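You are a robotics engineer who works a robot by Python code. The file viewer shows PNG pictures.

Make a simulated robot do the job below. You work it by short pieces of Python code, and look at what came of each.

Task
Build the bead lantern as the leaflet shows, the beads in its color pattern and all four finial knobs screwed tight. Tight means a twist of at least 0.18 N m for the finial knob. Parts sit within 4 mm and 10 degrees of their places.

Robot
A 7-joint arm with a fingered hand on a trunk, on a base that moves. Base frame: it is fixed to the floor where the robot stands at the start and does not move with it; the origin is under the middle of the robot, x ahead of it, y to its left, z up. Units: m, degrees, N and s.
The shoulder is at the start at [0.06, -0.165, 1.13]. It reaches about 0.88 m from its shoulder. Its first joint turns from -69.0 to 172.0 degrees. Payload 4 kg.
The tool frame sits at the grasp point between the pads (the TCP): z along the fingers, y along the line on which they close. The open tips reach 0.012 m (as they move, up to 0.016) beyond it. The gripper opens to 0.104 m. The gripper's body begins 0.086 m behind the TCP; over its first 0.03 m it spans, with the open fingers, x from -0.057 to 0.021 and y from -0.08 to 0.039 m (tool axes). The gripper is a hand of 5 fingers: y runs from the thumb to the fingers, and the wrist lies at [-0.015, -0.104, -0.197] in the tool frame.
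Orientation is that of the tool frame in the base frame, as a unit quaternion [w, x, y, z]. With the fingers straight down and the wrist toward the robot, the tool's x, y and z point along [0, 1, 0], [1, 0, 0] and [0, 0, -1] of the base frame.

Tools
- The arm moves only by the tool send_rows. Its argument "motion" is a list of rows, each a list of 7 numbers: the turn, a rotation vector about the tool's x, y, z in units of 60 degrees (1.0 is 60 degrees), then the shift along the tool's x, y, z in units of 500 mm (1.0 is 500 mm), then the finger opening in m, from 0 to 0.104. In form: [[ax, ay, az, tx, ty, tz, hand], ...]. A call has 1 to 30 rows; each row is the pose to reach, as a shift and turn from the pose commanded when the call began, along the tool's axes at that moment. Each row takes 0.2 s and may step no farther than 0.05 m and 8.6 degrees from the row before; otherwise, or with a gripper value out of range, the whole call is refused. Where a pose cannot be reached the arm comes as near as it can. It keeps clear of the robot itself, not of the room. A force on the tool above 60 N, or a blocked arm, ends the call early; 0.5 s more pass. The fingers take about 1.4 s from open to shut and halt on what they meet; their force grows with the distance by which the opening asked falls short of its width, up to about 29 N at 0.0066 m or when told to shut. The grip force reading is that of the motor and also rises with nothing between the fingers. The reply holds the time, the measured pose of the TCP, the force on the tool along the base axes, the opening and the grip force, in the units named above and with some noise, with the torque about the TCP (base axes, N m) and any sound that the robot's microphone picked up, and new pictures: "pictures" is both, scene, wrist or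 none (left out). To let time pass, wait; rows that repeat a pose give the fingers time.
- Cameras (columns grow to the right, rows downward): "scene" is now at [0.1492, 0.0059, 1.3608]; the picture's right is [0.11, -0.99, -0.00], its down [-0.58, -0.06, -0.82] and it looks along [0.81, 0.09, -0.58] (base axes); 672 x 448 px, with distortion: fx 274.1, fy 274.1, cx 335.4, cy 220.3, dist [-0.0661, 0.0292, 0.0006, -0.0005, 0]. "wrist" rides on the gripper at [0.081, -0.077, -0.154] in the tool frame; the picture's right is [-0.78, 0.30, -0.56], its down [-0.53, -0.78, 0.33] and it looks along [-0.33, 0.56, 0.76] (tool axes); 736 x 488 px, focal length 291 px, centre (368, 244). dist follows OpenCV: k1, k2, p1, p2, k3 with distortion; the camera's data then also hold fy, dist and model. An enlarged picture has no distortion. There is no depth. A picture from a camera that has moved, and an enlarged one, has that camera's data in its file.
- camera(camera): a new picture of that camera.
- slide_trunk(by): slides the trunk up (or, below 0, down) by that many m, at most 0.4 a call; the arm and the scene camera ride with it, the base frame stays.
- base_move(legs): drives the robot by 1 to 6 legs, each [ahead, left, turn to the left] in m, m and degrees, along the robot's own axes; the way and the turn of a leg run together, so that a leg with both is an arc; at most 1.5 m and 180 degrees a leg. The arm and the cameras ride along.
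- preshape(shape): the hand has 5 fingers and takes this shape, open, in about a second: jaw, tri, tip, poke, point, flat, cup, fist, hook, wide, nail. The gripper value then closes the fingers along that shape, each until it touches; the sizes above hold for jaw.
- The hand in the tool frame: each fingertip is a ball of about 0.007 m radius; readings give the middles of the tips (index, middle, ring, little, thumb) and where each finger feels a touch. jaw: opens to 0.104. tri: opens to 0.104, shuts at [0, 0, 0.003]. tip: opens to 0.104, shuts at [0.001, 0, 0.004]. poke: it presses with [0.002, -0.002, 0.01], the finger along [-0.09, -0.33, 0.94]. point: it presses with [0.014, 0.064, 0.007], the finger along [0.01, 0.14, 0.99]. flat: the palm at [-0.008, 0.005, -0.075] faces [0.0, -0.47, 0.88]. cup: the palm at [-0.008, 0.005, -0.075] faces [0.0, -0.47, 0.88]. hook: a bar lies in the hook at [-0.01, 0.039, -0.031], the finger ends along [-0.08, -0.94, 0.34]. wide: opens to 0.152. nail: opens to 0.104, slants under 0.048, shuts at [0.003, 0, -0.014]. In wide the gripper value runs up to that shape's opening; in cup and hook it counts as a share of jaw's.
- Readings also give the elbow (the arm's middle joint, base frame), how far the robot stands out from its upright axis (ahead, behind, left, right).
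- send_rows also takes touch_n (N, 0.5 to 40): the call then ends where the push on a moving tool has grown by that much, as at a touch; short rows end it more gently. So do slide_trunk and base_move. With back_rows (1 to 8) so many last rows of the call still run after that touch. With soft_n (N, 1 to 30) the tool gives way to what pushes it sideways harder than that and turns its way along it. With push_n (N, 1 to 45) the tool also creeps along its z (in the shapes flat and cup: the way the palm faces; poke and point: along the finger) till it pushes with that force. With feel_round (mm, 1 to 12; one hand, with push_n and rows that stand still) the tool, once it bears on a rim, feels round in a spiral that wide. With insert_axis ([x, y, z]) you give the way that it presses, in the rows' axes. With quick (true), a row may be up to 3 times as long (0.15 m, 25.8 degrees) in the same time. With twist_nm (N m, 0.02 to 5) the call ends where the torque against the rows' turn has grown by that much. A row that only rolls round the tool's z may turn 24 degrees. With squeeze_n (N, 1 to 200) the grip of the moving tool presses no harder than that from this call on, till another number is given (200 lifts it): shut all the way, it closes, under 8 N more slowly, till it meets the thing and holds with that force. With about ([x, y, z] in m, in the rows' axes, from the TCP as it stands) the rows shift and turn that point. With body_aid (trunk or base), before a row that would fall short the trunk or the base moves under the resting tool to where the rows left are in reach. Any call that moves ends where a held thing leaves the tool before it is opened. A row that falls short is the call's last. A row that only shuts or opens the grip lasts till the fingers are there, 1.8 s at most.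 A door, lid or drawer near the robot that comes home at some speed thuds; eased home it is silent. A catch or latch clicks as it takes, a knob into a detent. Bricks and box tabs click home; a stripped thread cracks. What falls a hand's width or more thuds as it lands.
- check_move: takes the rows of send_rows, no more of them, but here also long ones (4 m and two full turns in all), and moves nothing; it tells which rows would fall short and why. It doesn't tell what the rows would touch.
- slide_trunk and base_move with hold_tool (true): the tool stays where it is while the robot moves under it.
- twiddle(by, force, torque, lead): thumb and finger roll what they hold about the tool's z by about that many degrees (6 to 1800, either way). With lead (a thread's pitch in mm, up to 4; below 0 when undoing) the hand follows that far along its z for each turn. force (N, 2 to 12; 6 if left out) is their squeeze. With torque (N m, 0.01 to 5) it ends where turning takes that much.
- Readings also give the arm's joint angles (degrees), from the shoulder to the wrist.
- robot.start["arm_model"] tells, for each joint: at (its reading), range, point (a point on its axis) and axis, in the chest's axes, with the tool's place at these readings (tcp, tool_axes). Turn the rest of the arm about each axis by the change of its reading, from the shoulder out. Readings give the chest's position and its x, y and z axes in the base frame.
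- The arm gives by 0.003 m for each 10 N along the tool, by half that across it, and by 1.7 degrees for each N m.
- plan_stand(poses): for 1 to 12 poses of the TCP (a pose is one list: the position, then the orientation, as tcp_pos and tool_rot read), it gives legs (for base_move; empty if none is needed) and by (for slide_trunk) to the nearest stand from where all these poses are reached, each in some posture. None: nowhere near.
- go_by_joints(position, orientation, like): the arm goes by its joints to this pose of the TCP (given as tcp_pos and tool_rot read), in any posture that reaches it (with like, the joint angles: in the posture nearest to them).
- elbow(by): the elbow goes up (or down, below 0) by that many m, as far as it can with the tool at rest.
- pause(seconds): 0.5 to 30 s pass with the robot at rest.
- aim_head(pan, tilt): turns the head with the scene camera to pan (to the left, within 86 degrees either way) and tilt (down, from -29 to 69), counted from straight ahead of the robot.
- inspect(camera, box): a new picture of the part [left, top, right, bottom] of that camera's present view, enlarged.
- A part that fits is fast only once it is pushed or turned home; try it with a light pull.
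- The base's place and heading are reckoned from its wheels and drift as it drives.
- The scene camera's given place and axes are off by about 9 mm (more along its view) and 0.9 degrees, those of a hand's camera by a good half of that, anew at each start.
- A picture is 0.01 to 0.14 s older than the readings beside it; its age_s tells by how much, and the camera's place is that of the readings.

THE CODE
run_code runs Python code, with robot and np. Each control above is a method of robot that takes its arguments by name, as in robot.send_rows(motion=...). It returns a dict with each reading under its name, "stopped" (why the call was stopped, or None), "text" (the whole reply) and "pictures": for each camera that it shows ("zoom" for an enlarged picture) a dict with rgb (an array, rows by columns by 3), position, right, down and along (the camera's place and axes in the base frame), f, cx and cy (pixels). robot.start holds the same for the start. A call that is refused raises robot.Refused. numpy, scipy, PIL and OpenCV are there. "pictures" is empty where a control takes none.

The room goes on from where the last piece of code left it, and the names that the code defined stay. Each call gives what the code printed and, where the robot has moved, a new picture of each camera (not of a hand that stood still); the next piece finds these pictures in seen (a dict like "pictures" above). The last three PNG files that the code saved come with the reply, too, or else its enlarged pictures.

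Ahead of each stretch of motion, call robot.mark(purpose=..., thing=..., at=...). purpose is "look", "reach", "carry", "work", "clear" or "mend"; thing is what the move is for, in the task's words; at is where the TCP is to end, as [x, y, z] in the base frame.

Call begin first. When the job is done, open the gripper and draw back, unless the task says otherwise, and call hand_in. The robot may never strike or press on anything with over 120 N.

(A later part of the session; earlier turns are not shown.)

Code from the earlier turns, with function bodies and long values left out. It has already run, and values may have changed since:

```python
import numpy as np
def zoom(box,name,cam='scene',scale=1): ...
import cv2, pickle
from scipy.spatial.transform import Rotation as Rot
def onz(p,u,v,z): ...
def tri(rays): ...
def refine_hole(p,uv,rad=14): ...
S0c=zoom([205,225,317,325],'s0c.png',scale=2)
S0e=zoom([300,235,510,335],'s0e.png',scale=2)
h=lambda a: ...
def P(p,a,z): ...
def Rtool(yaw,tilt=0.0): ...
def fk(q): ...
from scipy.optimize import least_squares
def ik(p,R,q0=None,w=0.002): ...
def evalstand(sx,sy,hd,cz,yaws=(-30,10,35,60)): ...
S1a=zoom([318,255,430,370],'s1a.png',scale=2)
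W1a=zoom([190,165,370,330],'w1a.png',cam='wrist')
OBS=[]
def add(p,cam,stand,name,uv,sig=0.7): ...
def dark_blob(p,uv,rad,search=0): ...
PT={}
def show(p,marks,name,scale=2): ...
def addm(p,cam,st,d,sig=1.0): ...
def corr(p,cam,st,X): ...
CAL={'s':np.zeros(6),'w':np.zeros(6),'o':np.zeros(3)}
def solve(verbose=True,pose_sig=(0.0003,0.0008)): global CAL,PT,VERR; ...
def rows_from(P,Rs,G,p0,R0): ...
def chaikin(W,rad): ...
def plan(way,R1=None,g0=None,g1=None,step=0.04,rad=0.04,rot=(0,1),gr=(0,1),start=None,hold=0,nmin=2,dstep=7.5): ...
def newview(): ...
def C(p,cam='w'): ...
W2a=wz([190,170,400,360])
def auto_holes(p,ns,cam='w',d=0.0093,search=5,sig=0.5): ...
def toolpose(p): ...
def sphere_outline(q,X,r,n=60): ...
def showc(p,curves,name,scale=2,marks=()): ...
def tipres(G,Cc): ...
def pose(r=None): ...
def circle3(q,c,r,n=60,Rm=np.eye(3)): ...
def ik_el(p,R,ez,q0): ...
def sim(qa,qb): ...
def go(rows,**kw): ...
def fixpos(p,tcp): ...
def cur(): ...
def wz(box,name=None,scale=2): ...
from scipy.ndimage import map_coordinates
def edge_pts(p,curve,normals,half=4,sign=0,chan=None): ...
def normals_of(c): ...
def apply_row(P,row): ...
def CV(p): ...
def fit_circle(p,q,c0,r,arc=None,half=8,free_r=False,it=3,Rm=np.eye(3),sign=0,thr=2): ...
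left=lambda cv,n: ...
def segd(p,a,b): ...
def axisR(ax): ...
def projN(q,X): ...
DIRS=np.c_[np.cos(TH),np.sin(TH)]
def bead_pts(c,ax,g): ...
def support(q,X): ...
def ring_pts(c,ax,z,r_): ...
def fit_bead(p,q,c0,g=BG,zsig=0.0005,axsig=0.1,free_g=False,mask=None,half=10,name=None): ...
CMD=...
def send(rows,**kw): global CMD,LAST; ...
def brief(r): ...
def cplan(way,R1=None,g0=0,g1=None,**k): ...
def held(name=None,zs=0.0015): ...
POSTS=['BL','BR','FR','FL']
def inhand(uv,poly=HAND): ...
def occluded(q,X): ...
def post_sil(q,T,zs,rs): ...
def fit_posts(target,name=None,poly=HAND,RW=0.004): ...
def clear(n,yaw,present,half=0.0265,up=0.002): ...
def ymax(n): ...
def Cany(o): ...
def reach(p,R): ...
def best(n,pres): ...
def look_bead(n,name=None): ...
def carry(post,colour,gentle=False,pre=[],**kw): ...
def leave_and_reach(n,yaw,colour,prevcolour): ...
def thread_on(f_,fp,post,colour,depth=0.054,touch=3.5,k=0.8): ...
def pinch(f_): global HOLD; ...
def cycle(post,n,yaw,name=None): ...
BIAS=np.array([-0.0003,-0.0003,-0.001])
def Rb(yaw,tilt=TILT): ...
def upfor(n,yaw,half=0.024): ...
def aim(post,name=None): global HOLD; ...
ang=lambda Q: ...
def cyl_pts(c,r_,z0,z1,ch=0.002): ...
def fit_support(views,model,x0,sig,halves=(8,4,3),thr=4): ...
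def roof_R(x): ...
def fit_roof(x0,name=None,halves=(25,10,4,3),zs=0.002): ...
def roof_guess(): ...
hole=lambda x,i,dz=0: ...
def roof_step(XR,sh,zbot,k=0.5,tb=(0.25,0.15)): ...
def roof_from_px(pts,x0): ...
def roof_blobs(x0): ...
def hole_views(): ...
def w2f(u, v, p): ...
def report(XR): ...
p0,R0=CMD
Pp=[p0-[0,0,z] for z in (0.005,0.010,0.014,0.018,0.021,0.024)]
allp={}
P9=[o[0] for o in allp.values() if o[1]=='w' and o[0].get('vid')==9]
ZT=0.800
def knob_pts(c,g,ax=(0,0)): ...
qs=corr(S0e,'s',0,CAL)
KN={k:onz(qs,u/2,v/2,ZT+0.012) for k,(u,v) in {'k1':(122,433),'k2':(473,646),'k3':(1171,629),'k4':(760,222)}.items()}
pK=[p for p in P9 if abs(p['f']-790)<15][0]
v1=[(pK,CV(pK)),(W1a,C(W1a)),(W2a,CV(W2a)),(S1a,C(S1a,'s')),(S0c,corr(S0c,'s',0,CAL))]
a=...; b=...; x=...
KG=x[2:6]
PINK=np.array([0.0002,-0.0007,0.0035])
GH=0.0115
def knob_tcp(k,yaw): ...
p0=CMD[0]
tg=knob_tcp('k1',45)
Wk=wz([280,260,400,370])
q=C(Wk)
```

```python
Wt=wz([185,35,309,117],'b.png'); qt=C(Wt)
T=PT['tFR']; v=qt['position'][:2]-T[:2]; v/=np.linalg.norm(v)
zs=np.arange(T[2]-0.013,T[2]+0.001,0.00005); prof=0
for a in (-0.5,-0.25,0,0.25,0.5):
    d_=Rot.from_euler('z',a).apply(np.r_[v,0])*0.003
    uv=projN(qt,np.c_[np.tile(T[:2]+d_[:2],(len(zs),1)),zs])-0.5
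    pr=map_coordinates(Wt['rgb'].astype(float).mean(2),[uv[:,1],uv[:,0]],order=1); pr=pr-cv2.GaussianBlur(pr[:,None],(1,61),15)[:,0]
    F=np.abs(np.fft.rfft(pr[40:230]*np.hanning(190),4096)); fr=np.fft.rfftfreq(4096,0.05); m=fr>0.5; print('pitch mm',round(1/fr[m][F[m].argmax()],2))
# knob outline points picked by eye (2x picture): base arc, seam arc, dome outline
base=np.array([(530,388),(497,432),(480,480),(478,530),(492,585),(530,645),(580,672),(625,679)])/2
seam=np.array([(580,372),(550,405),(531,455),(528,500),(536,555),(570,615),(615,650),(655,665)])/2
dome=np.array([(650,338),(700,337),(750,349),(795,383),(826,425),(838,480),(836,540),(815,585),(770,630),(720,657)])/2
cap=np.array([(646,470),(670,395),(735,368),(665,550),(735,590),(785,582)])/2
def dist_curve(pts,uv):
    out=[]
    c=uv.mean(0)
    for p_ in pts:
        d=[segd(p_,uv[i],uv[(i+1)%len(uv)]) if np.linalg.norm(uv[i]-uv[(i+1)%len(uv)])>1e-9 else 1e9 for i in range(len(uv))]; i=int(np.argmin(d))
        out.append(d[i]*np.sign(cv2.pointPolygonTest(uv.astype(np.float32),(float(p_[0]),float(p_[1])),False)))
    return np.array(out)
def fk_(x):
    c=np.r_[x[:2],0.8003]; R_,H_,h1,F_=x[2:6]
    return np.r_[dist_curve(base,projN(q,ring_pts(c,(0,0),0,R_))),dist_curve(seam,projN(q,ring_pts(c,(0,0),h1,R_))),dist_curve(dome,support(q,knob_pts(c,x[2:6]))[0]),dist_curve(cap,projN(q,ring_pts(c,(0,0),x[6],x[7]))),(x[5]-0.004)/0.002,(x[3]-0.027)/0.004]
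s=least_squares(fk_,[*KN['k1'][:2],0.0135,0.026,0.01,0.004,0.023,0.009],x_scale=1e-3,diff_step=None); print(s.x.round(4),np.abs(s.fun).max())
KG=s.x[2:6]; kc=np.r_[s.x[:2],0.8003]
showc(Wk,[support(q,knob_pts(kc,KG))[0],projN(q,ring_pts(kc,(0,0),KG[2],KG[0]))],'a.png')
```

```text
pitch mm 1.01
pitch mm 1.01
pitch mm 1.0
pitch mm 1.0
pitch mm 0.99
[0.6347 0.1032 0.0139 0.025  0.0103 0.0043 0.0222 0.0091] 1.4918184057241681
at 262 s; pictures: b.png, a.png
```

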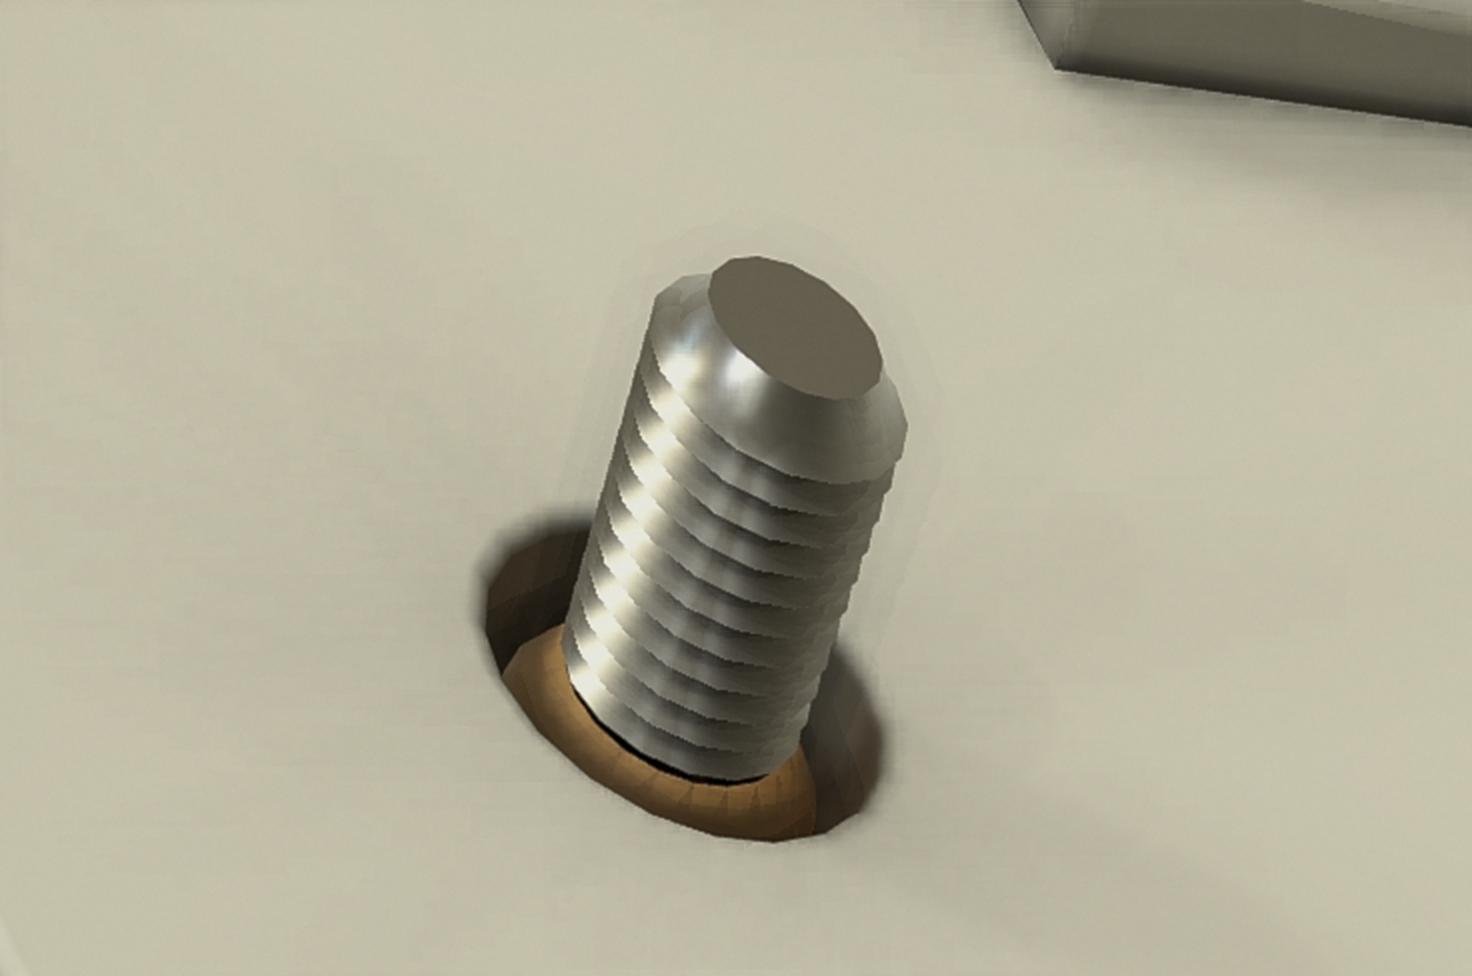

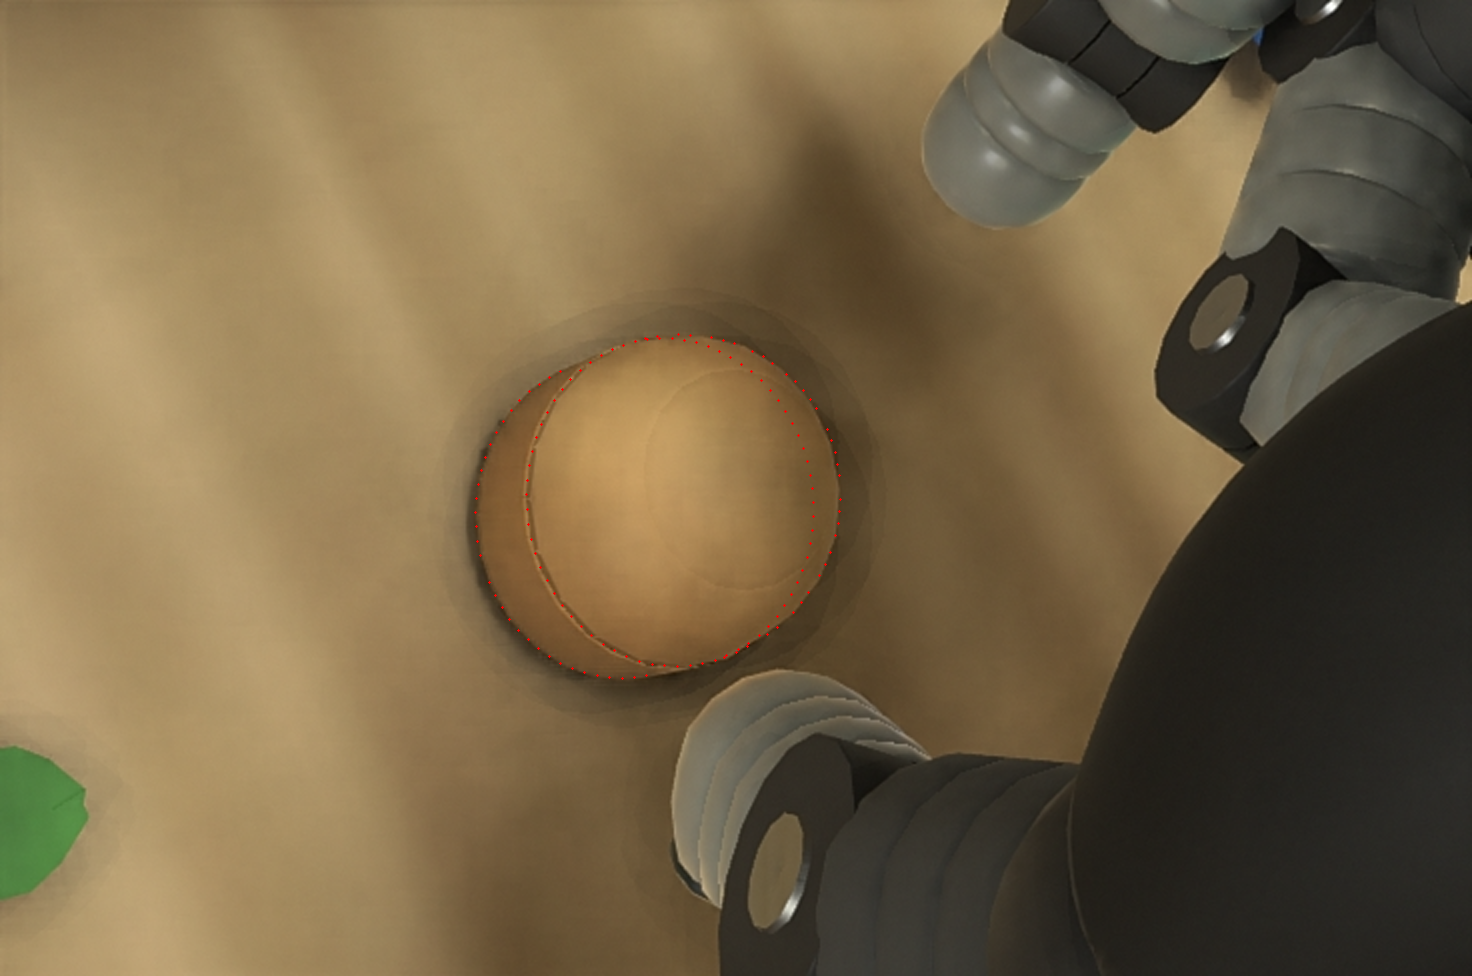

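```python
GH=0.011
def fit_knob(p,q,c0,zsig=0.0007,axsig=0.05,halves=(12,5,3),name=None,seam_w=1.0):
    """c: centre of the knob's underside"""
    x0=np.r_[c0,0,0]; x=x0.copy()
    axis_img=None
    for hf in halves:
        uv,h_=support(q,knob_pts(x[:3],KG,x[3:])); e=edge_pts(p,uv,DIRS,hf); ok=np.isfinite(e[:,0])&(e[:,1]>2.5)
        full=(uv-[p['cx'],p['cy']])/p['f']*290.9+[368,244]
        if KMASK: ok&=~inhand(full,THUMB)&~inhand(full,INDEX)
        D0=(ok,h_+np.nan_to_num(e[:,0]))
        uv2,h2=support(q,ring_pts(x[:3],x[3:],KG[2],KG[0]))
        dn=projN(q,(x[:3]-[0,0,0.01])[None])[0]-projN(q,x[:3][None])[0]; dn/=np.linalg.norm(dn)
        g=cv2.GaussianBlur(p['rgb'].astype(np.float32).mean(2),(0,0),0.7); s_=np.arange(-hf,hf+0.01,0.25); off=np.zeros(72); ok2=np.zeros(72,bool)
        full2=(uv2-[p['cx'],p['cy']])/p['f']*290.9+[368,244]
        for i in np.nonzero((DIRS@dn>0.45)&~(inhand(full2,THUMB)&KMASK))[0]:
            xy=uv2[i]+s_[:,None]*DIRS[i]-0.5; pr=map_coordinates(g,[xy[:,1],xy[:,0]],order=1); a=pr[:-12]; b=pr[6:-6]; c=pr[12:]; val=np.minimum(a,c)-b
            if len(val) and val.max()>2: off[i]=s_[6+val.argmax()]-0.5; ok2[i]=True
        D1=(ok2,h2+off)
        f=lambda y:np.r_[(support(q,knob_pts(y[:3],KG,y[3:]))[1]-D0[1])[D0[0]]/0.6,seam_w*(support(q,ring_pts(y[:3],y[3:],KG[2],KG[0]))[1]-D1[1])[D1[0]]/0.6,3*(y-x0)/np.array([0.004,0.004,zsig,axsig,axsig])]
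        s=least_squares(f,x,loss='cauchy',f_scale=max(1.2,hf/4),x_scale=[1e-4]*3+[1e-2]*2); x=s.x
    if name: showc(p,[support(q,knob_pts(x[:3],KG,x[3:]))[0],projN(q,ring_pts(x[:3],x[3:],KG[2],KG[0]))[::2]],name)
    n0=D0[0].sum()
    return dict(c=x[:3],ax=x[3:],n=(int((np.abs(s.fun[:n0])<2).sum()),int((np.abs(s.fun[n0:n0+D1[0].sum()])<2).sum())))
THUMB=np.array([(333,338),(340,324),(356,322),(372,331),(384,322),(400,300),(470,290),(470,400),(333,400)],np.float32)
INDEX=np.array([(352,290),(358,272),(385,240),(420,240),(400,285),(376,299)],np.float32)
KMASK=False
print(fit_knob(Wk,q,kc,axsig=0.003))
t,R=cur(); lag=t-CMD[0]; tg=kc+[0,0,GH]-R@PINK-(0.5*lag+0.5*BIAS); print(tg)
rows=cplan([np.r_[tg[:2],CMD[0][2]-0.012],tg],None,0.04,step=0.016,rad=0.01); rows.append(rows[-1][:6]+[0.0])
r=go(rows,squeeze_n=8); print(r['fingertips'])
KMASK=True
def heldk(name=None,c0=None,zs=0.0008):
    newview(); p=wz([310,250,420,350]); t,R=cur()
    f_=fit_knob(p,C(p),t+R@KHOLD if c0 is None else c0,zsig=zs,name=name); f_['tool']=R.T@(f_['c']-t)
    print('   knob',f_['c'].round(4),'in hand',(f_['tool']*1e3).round(1),'tilt',np.degrees(f_['ax']).round(1),f_['n']); return f_
t,R=cur(); f_=heldk('a.png',kc,0.0004); KHOLD=f_['tool']
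```

```text
{'c': array([0.63557603, 0.10311299, 0.79831269]), 'ax': array([ 2.49062984e-02, -8.62800715e-05]), 'n': (60, 25)}
[0.63616375 0.10444463 0.81583386]
t 264.6 pos [0.635  0.105  0.8163] yaw 44.8 F [0.7, 0.0, 0.2] M [0.02, 0.01, 0.02] w 0.0244 gf 8.1 stop None
   > touch: [[0.0004, 0.0129, 0.0039], -, -, -, [0.0005, -0.0153, 0.0022]]
   meas-cmd [-1.2  0.6  0.4] [ 0.09 -0.07 -0.23]
   q [62.0, 63.4, -75.0, 111.2, 65.2, -48.8, 15.7] elbow [0.3747, -0.2339, 1.0465]
[[0.0012, 0.0174, 0.0042], [-0.009, -0.0028, -0.0527], [-0.0246, -0.0063, -0.0595], [-0.0361, -0.0082, -0.0654], [0.0005, -0.0206, 0.0034]]
   knob [0.6365 0.1038 0.8002] in hand [-2.   0.2 16. ] tilt [ 2.6 -0.2] (34, 16)
at 265 s; pictures: scene, wrist, a.png
```

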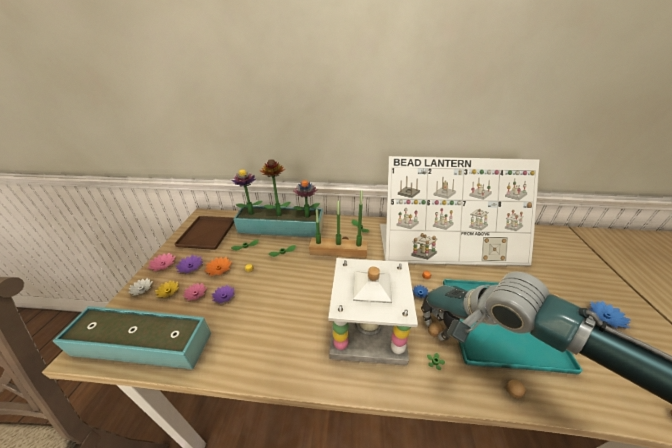

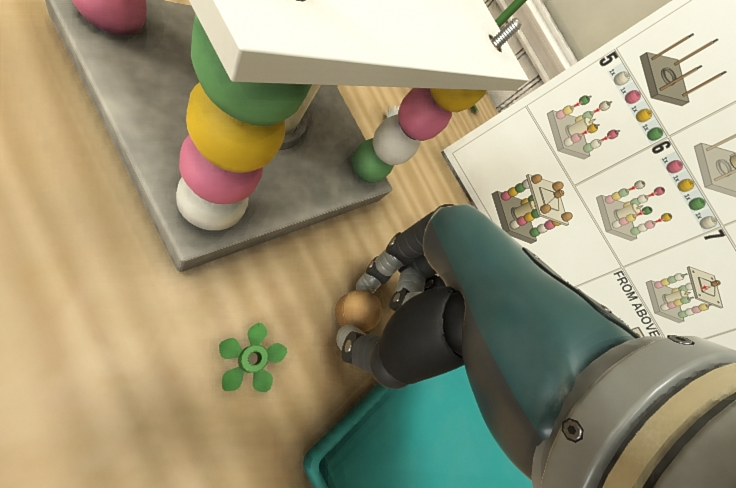

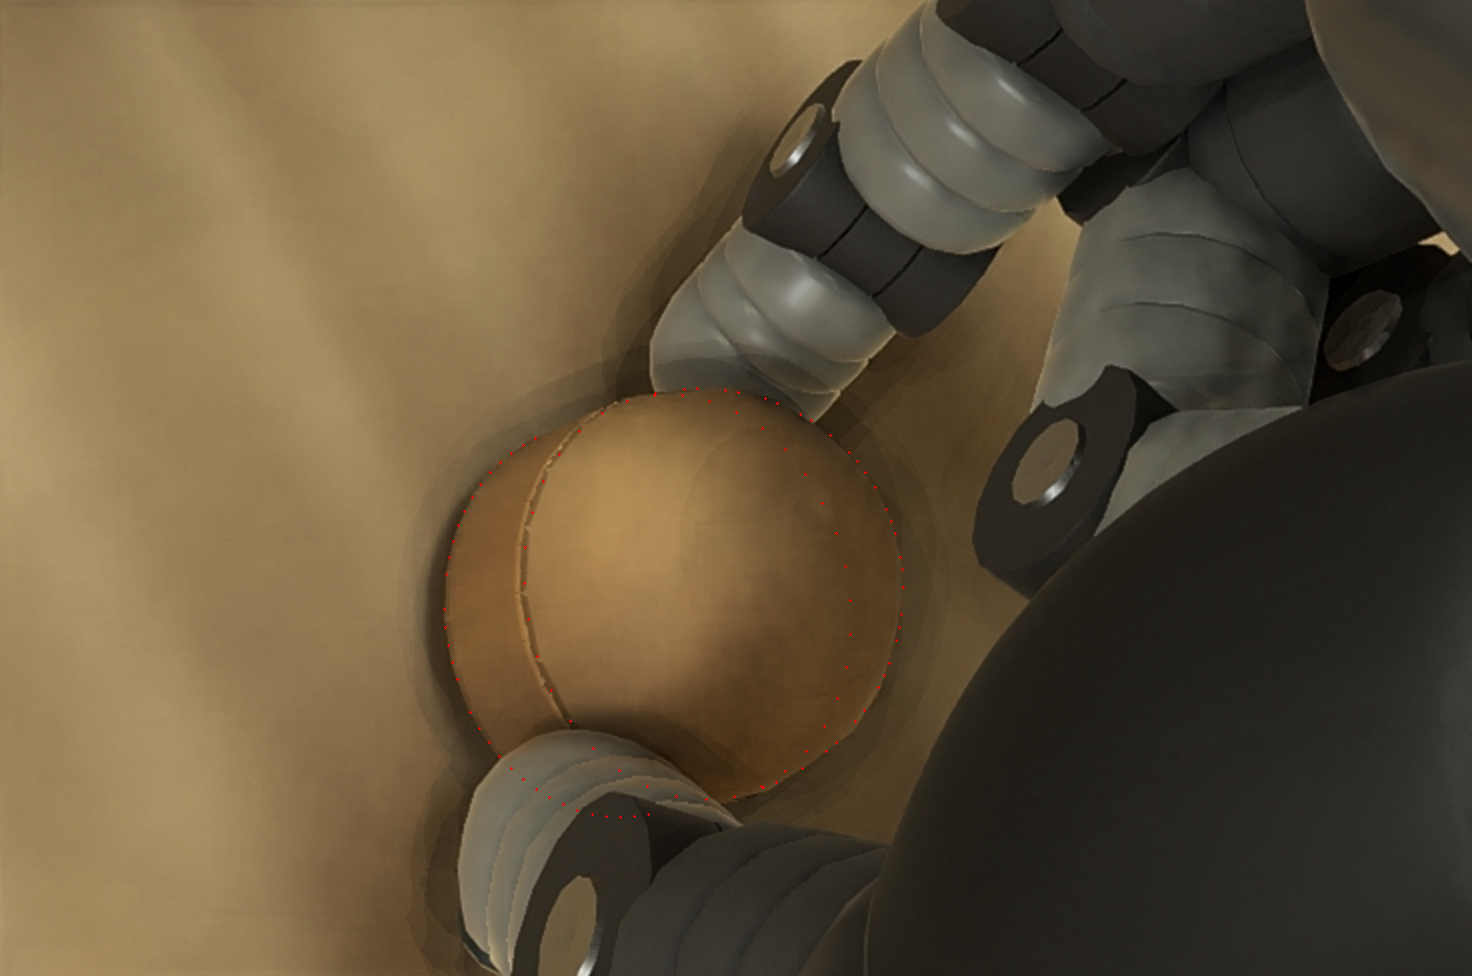

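```python
def knob_edges(p,q,c,ax,g,hf,mask):
    uv,h_=support(q,knob_pts(c,g,ax)); e=edge_pts(p,uv,DIRS,hf); ok=np.isfinite(e[:,0])&(e[:,1]>2.0)
    tofull=lambda a:(a-[p['cx'],p['cy']])/p['f']*290.9+[368,244]
    if mask: ok&=~inhand(tofull(uv),THUMB)&~inhand(tofull(uv),INDEX)
    D0=(ok,h_+np.nan_to_num(e[:,0]))
    uv2,h2=support(q,ring_pts(c,ax,g[2],g[0]))
    dn=projN(q,(c-[0,0,0.01])[None])[0]-projN(q,c[None])[0]; dn/=np.linalg.norm(dn)
    im=cv2.GaussianBlur(p['rgb'].astype(np.float32).mean(2),(0,0),0.7); s_=np.arange(-hf-1.5,hf+1.51,0.25); off=np.zeros(72); ok2=np.zeros(72,bool)
    for i in np.nonzero((DIRS@dn>0.45)&~(inhand(tofull(uv2),THUMB)&mask))[0]:
        tg_=np.array([-DIRS[i,1],DIRS[i,0]]); pr=0
        for k in (-2,0,2):
            xy=uv2[i]+k*tg_+s_[:,None]*DIRS[i]-0.5; pr=pr+map_coordinates(im,[xy[:,1],xy[:,0]],order=1)/3
        val=np.minimum(pr[:-12],pr[12:])-pr[6:-6]
        if val.max()>1.5: off[i]=s_[6+val.argmax()]; ok2[i]=True
    return D0,(ok2,h2+off)
def knob_res(q,c,ax,g,D):
    return np.r_[(support(q,knob_pts(c,g,ax))[1]-D[0][1])[D[0][0]],(support(q,ring_pts(c,ax,g[2],g[0]))[1]-D[1][1])[D[1][0]]]
def robust(r,sc): return np.sign(r)*sc*np.sqrt(np.log1p((r/sc)**2))
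Wg=wz([310,250,420,350]); qg=C(Wg); t,R=cur()
x=np.r_[kc,kc+[0.0008,0.0008,0],KG]; x0=x.copy()
for hf in (9,4,2.5,2.5):
    Da=knob_edges(Wk,q,x[:3],(0,0),x[6:],hf,False); Db=knob_edges(Wg,qg,x[3:6],(0,0),x[6:],hf,True)
    f=lambda y:np.r_[robust(knob_res(q,y[:3],(0,0),y[6:],Da),max(0.7,hf/4))/0.8,robust(knob_res(qg,y[3:6],(0,0),y[6:],Db),max(0.7,hf/4))/0.8,(y-x0)/np.array([.002,.002,.001,.002,.002,.001,.001,.003,.002,.002]),((R.T@(y[3:6]-t))[1]+0.0011)/0.0003]
    s=least_squares(f,x,x_scale=1e-4); x=s.x
print(x.round(4),'in hand',(R.T@(x[3:6]-t)*1e3).round(1),np.median(np.abs(s.fun)))
KG=x[6:].copy()
def fit_knob(p,q,c0,zsig=0.0007,axsig=0.03,halves=(12,5,2.5),name=None,mask=True,ycon=None):
    x0=np.r_[c0,0,0]; x=x0.copy()
    for hf in halves:
        D=knob_edges(p,q,x[:3],x[3:],KG,hf,mask)
        f=lambda y:np.r_[robust(knob_res(q,y[:3],y[3:],KG,D),max(0.7,hf/4))/1.0,(y-x0)/np.array([0.004,0.004,zsig,axsig,axsig]),[] if ycon is None else [ycon(y[:3])]]
        s=least_squares(f,x,x_scale=[1e-4]*3+[1e-2]*2); x=s.x
    if name: showc(p,[support(q,knob_pts(x[:3],KG,x[3:]))[0],projN(q,ring_pts(x[:3],x[3:],KG[2],KG[0]))[::2]],name)
    rr=knob_res(q,x[:3],x[3:],KG,D); n0=D[0][0].sum()
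    return dict(c=x[:3],ax=x[3:],n=(int((np.abs(rr[:n0])<1.2).sum()),int((np.abs(rr[n0:])<1.2).sum())))
def heldk(name=None,c0=None,zs=0.0006):
    newview(); p=wz([310,250,420,350]); t,R=cur()
    f_=fit_knob(p,C(p),t+R@KHOLD if c0 is None else c0,zsig=zs,name=name); f_['tool']=R.T@(f_['c']-t)
    print('   knob',f_['c'].round(4),'in hand',(f_['tool']*1e3).round(1),'tilt',np.degrees(f_['ax']).round(1),f_['n']); return f_
KHOLD=R.T@(x[3:6]-t); f_=heldk('a.png')
```

```text
[0.6345 0.1032 0.8008 0.6355 0.1039 0.8026 0.0138 0.0242 0.0108 0.004 ] in hand [-1.2 -0.5 13.6] 0.33734052534991404
   knob [0.6355 0.1039 0.8025] in hand [-1.2 -0.5 13.7] tilt [0.4 0.2] (38, 15)
at 265 s; pictures: a.png
```

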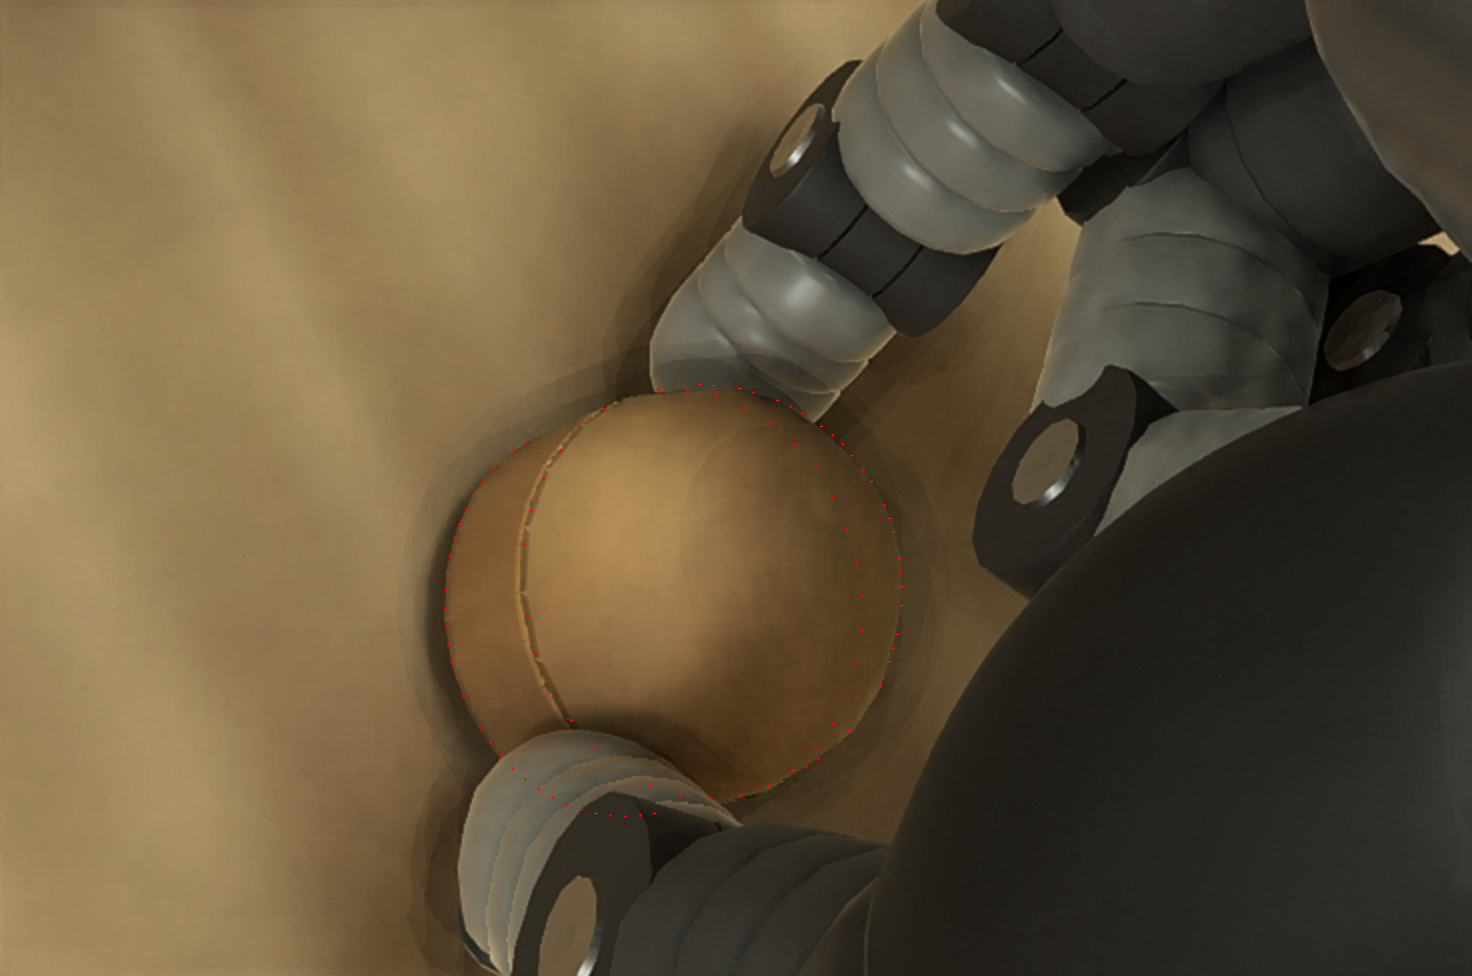

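```python
YK=38
def carry_knob(post,gap=0.005):
    T=PT['t'+post]; Rp=Rtool(YK); tg=T+[0,0,gap]-Rp@KHOLD-BIAS; p0,R0=CMD
    robot.mark(purpose='carry',thing='finial knob',at=[float(v) for v in tg])
    zc=1.0 if post in('FR','BR') else 1.02; d=tg-p0; d[2]=0; L=np.linalg.norm(d); u=d/L
    if p0[1]>0.05: way=[np.r_[p0[:2],zc],np.r_[tg[:2],zc],tg]; rad=[0.03,0.018]
    else: way=[np.r_[p0[:2],0.89],np.r_[(p0+u*max((0.075-p0[1])/u[1],0.03))[:2],zc],np.r_[tg[:2],zc],tg]; rad=[0.03,0.05,0.018]
    return go(cplan(way,Rp,0,rad=rad,rot=(0.3,0.85),step=0.038,hold=1))
r=carry_knob('FR')
f_=heldk('a.png')
Wb=wz([150,110,450,380]); qb=C(Wb)
showc(Wb,[circle3(qb,PT['t'+k],0.002,20) for k in POSTS],'b.png')
zoom([370,280,450,340],'c.png',scale=2)
```

```text
t 267.0 pos [0.5581 0.1811 0.9681] yaw 37.9 F [0.1, -0.3, -0.3] M [0.04, -0.05, 0.02] w 0.0244 gf 8.1 stop None
   > touch: [[0.0003, 0.0124, 0.0041], -, -, -, [-0.0007, -0.0161, 0.0017]]
   meas-cmd [-1.3 -1.9 -1.3] [ 0.11  0.01 -0.08]
   q [80.6, 56.1, -70.2, 129.7, 67.6, -75.9, 45.1] elbow [0.4226, -0.2006, 1.0923]
   knob [0.5587 0.1796 0.9543] in hand [-1.6 -0.4 13.8] tilt [0.4 0.3] (41, 16)
at 267 s; pictures: scene, wrist, a.png, b.png, c.png
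```

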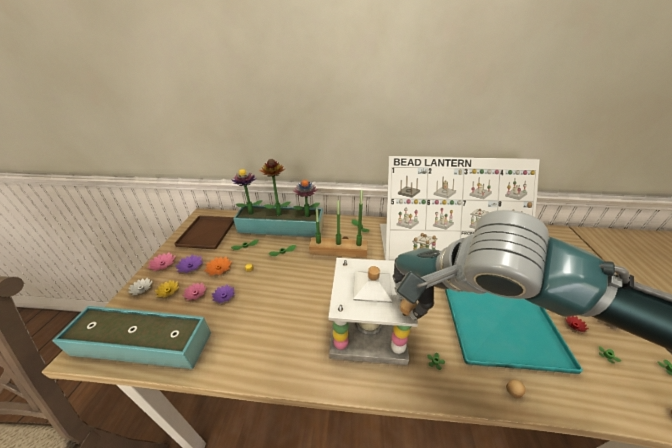

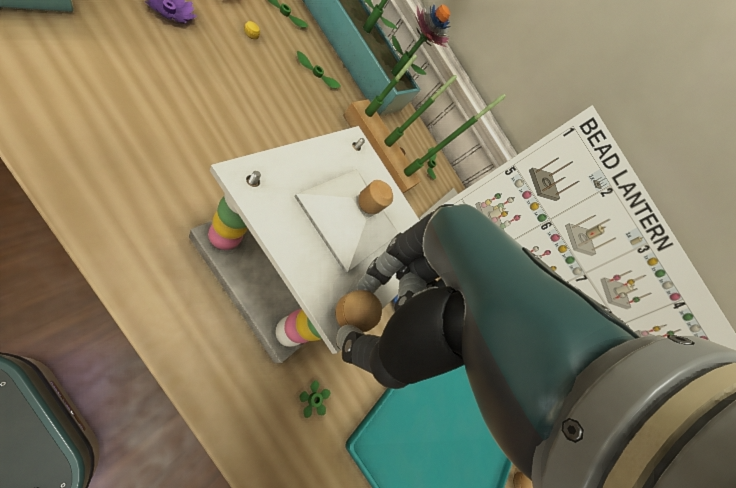

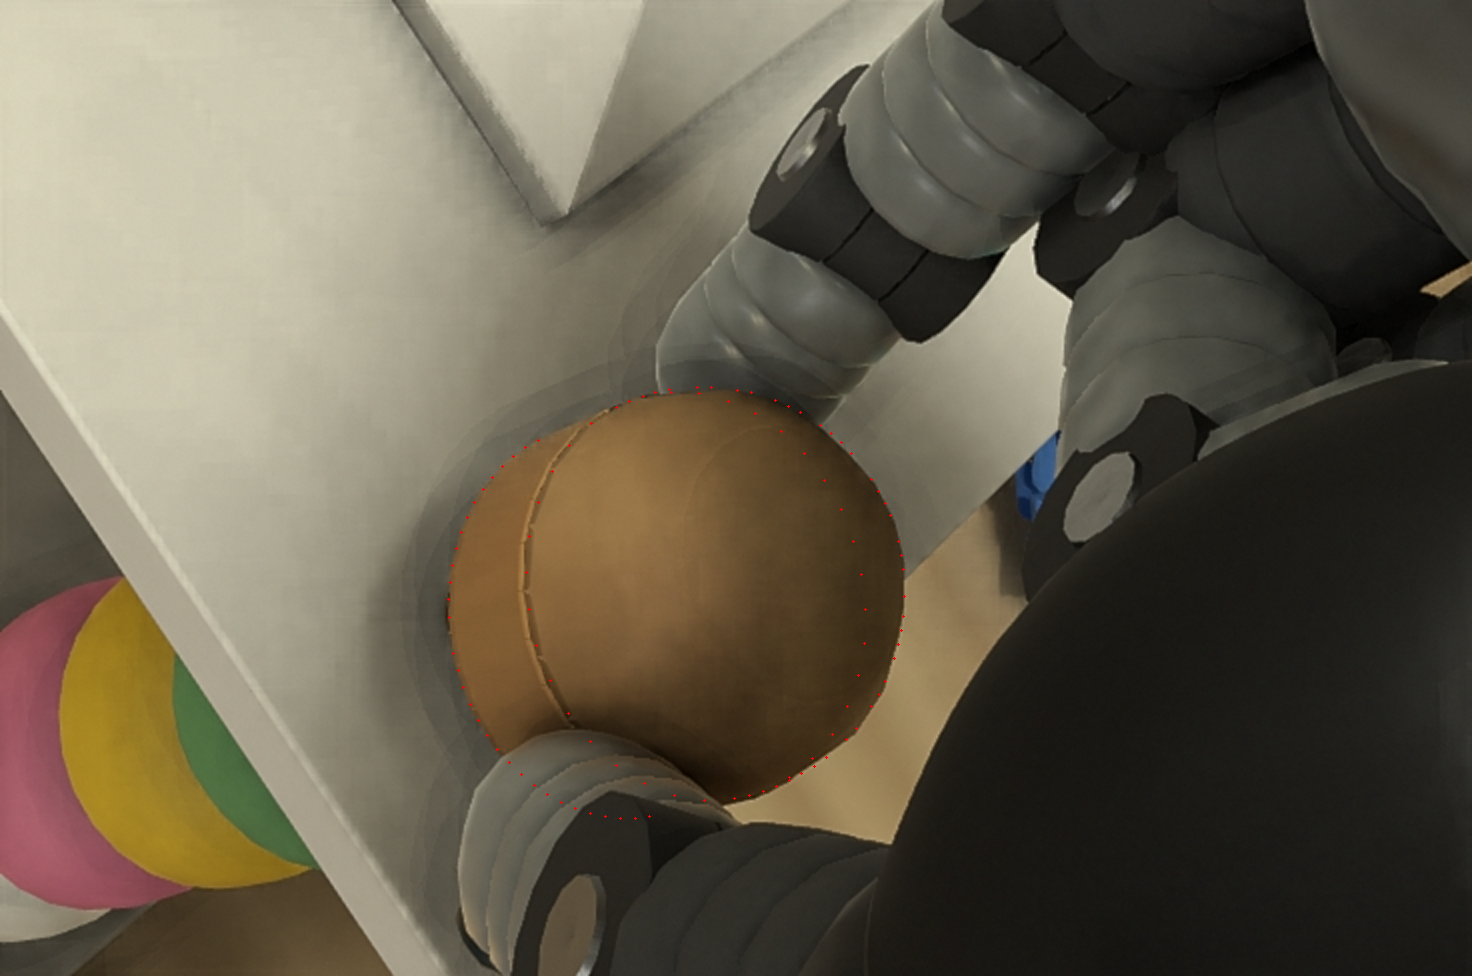

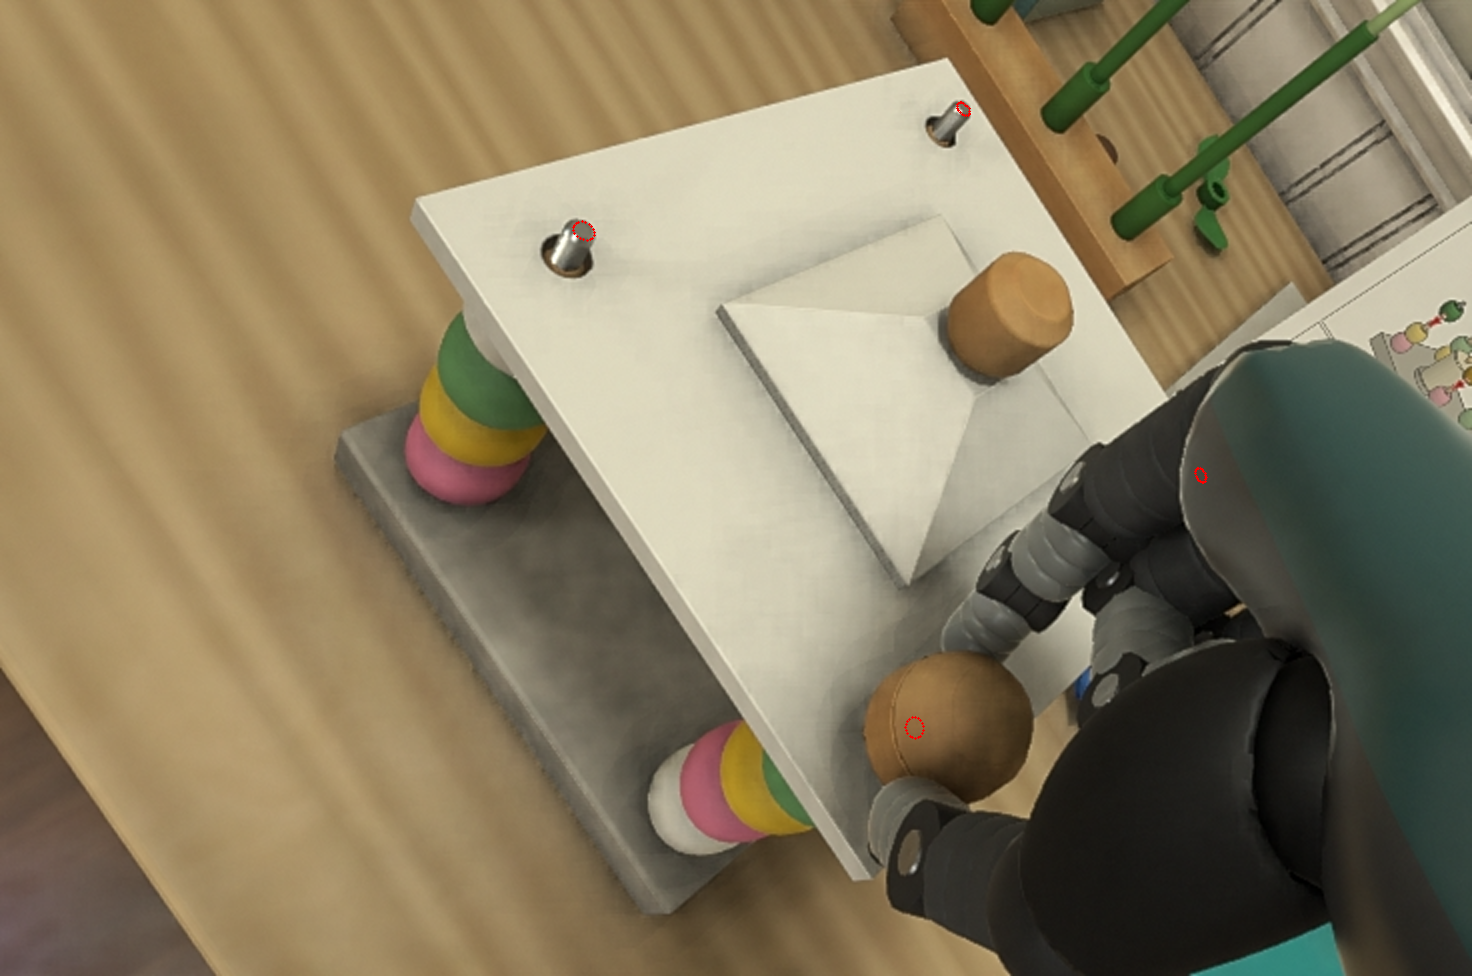

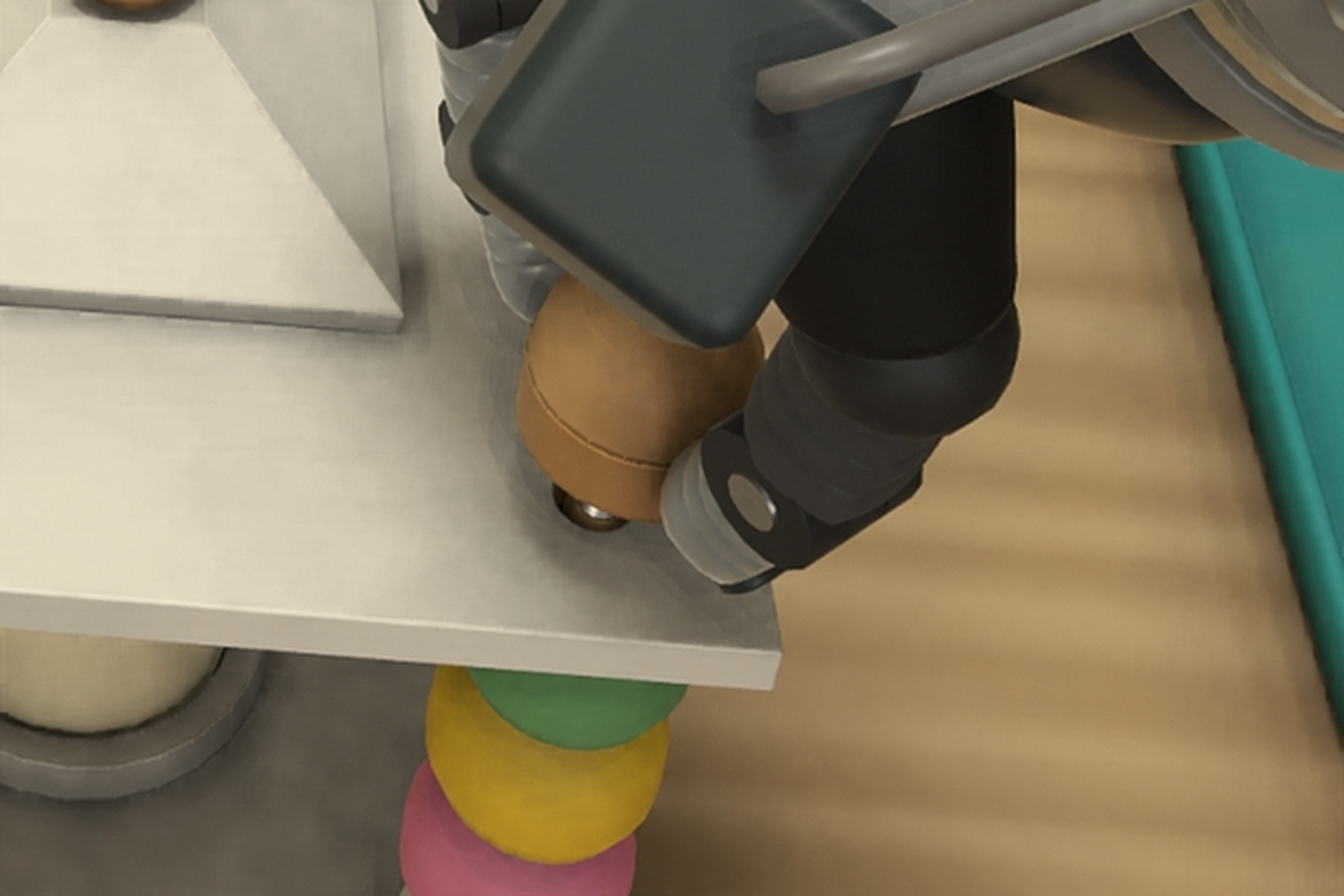

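```python
f_=heldk('hk.png')
p=wz([250,200,490,400],'w1.png')
z=zoom([310,230,470,380],'s1.png')
print(cur()[0], PT['tFR'], robot.start.keys())
```

```text
knob [0.5587 0.1796 0.9543] in hand [-1.5 -0.4 13.8] tilt [0.4 0.3] (41, 16)
[0.55809719 0.1811017  0.96811139] [0.55942102 0.18149615 0.9497578 ] dict_keys(['stopped', 'text', 'clock', 'tcp_pos', 'tool_rot', 'ft_force', 'moment', 'grip_width', 'gripper_force', 'shape', 'fingertips', 'joint angles', 'elbow', 'trunk travel left (down, up)', 'robot x, y, heading', 'stands out', 'chest position', 'chest axes', 'head pan, tilt', 'pictures', 'arm_model'])
at 267 s; pictures: hk.png, w1.png, s1.png
```

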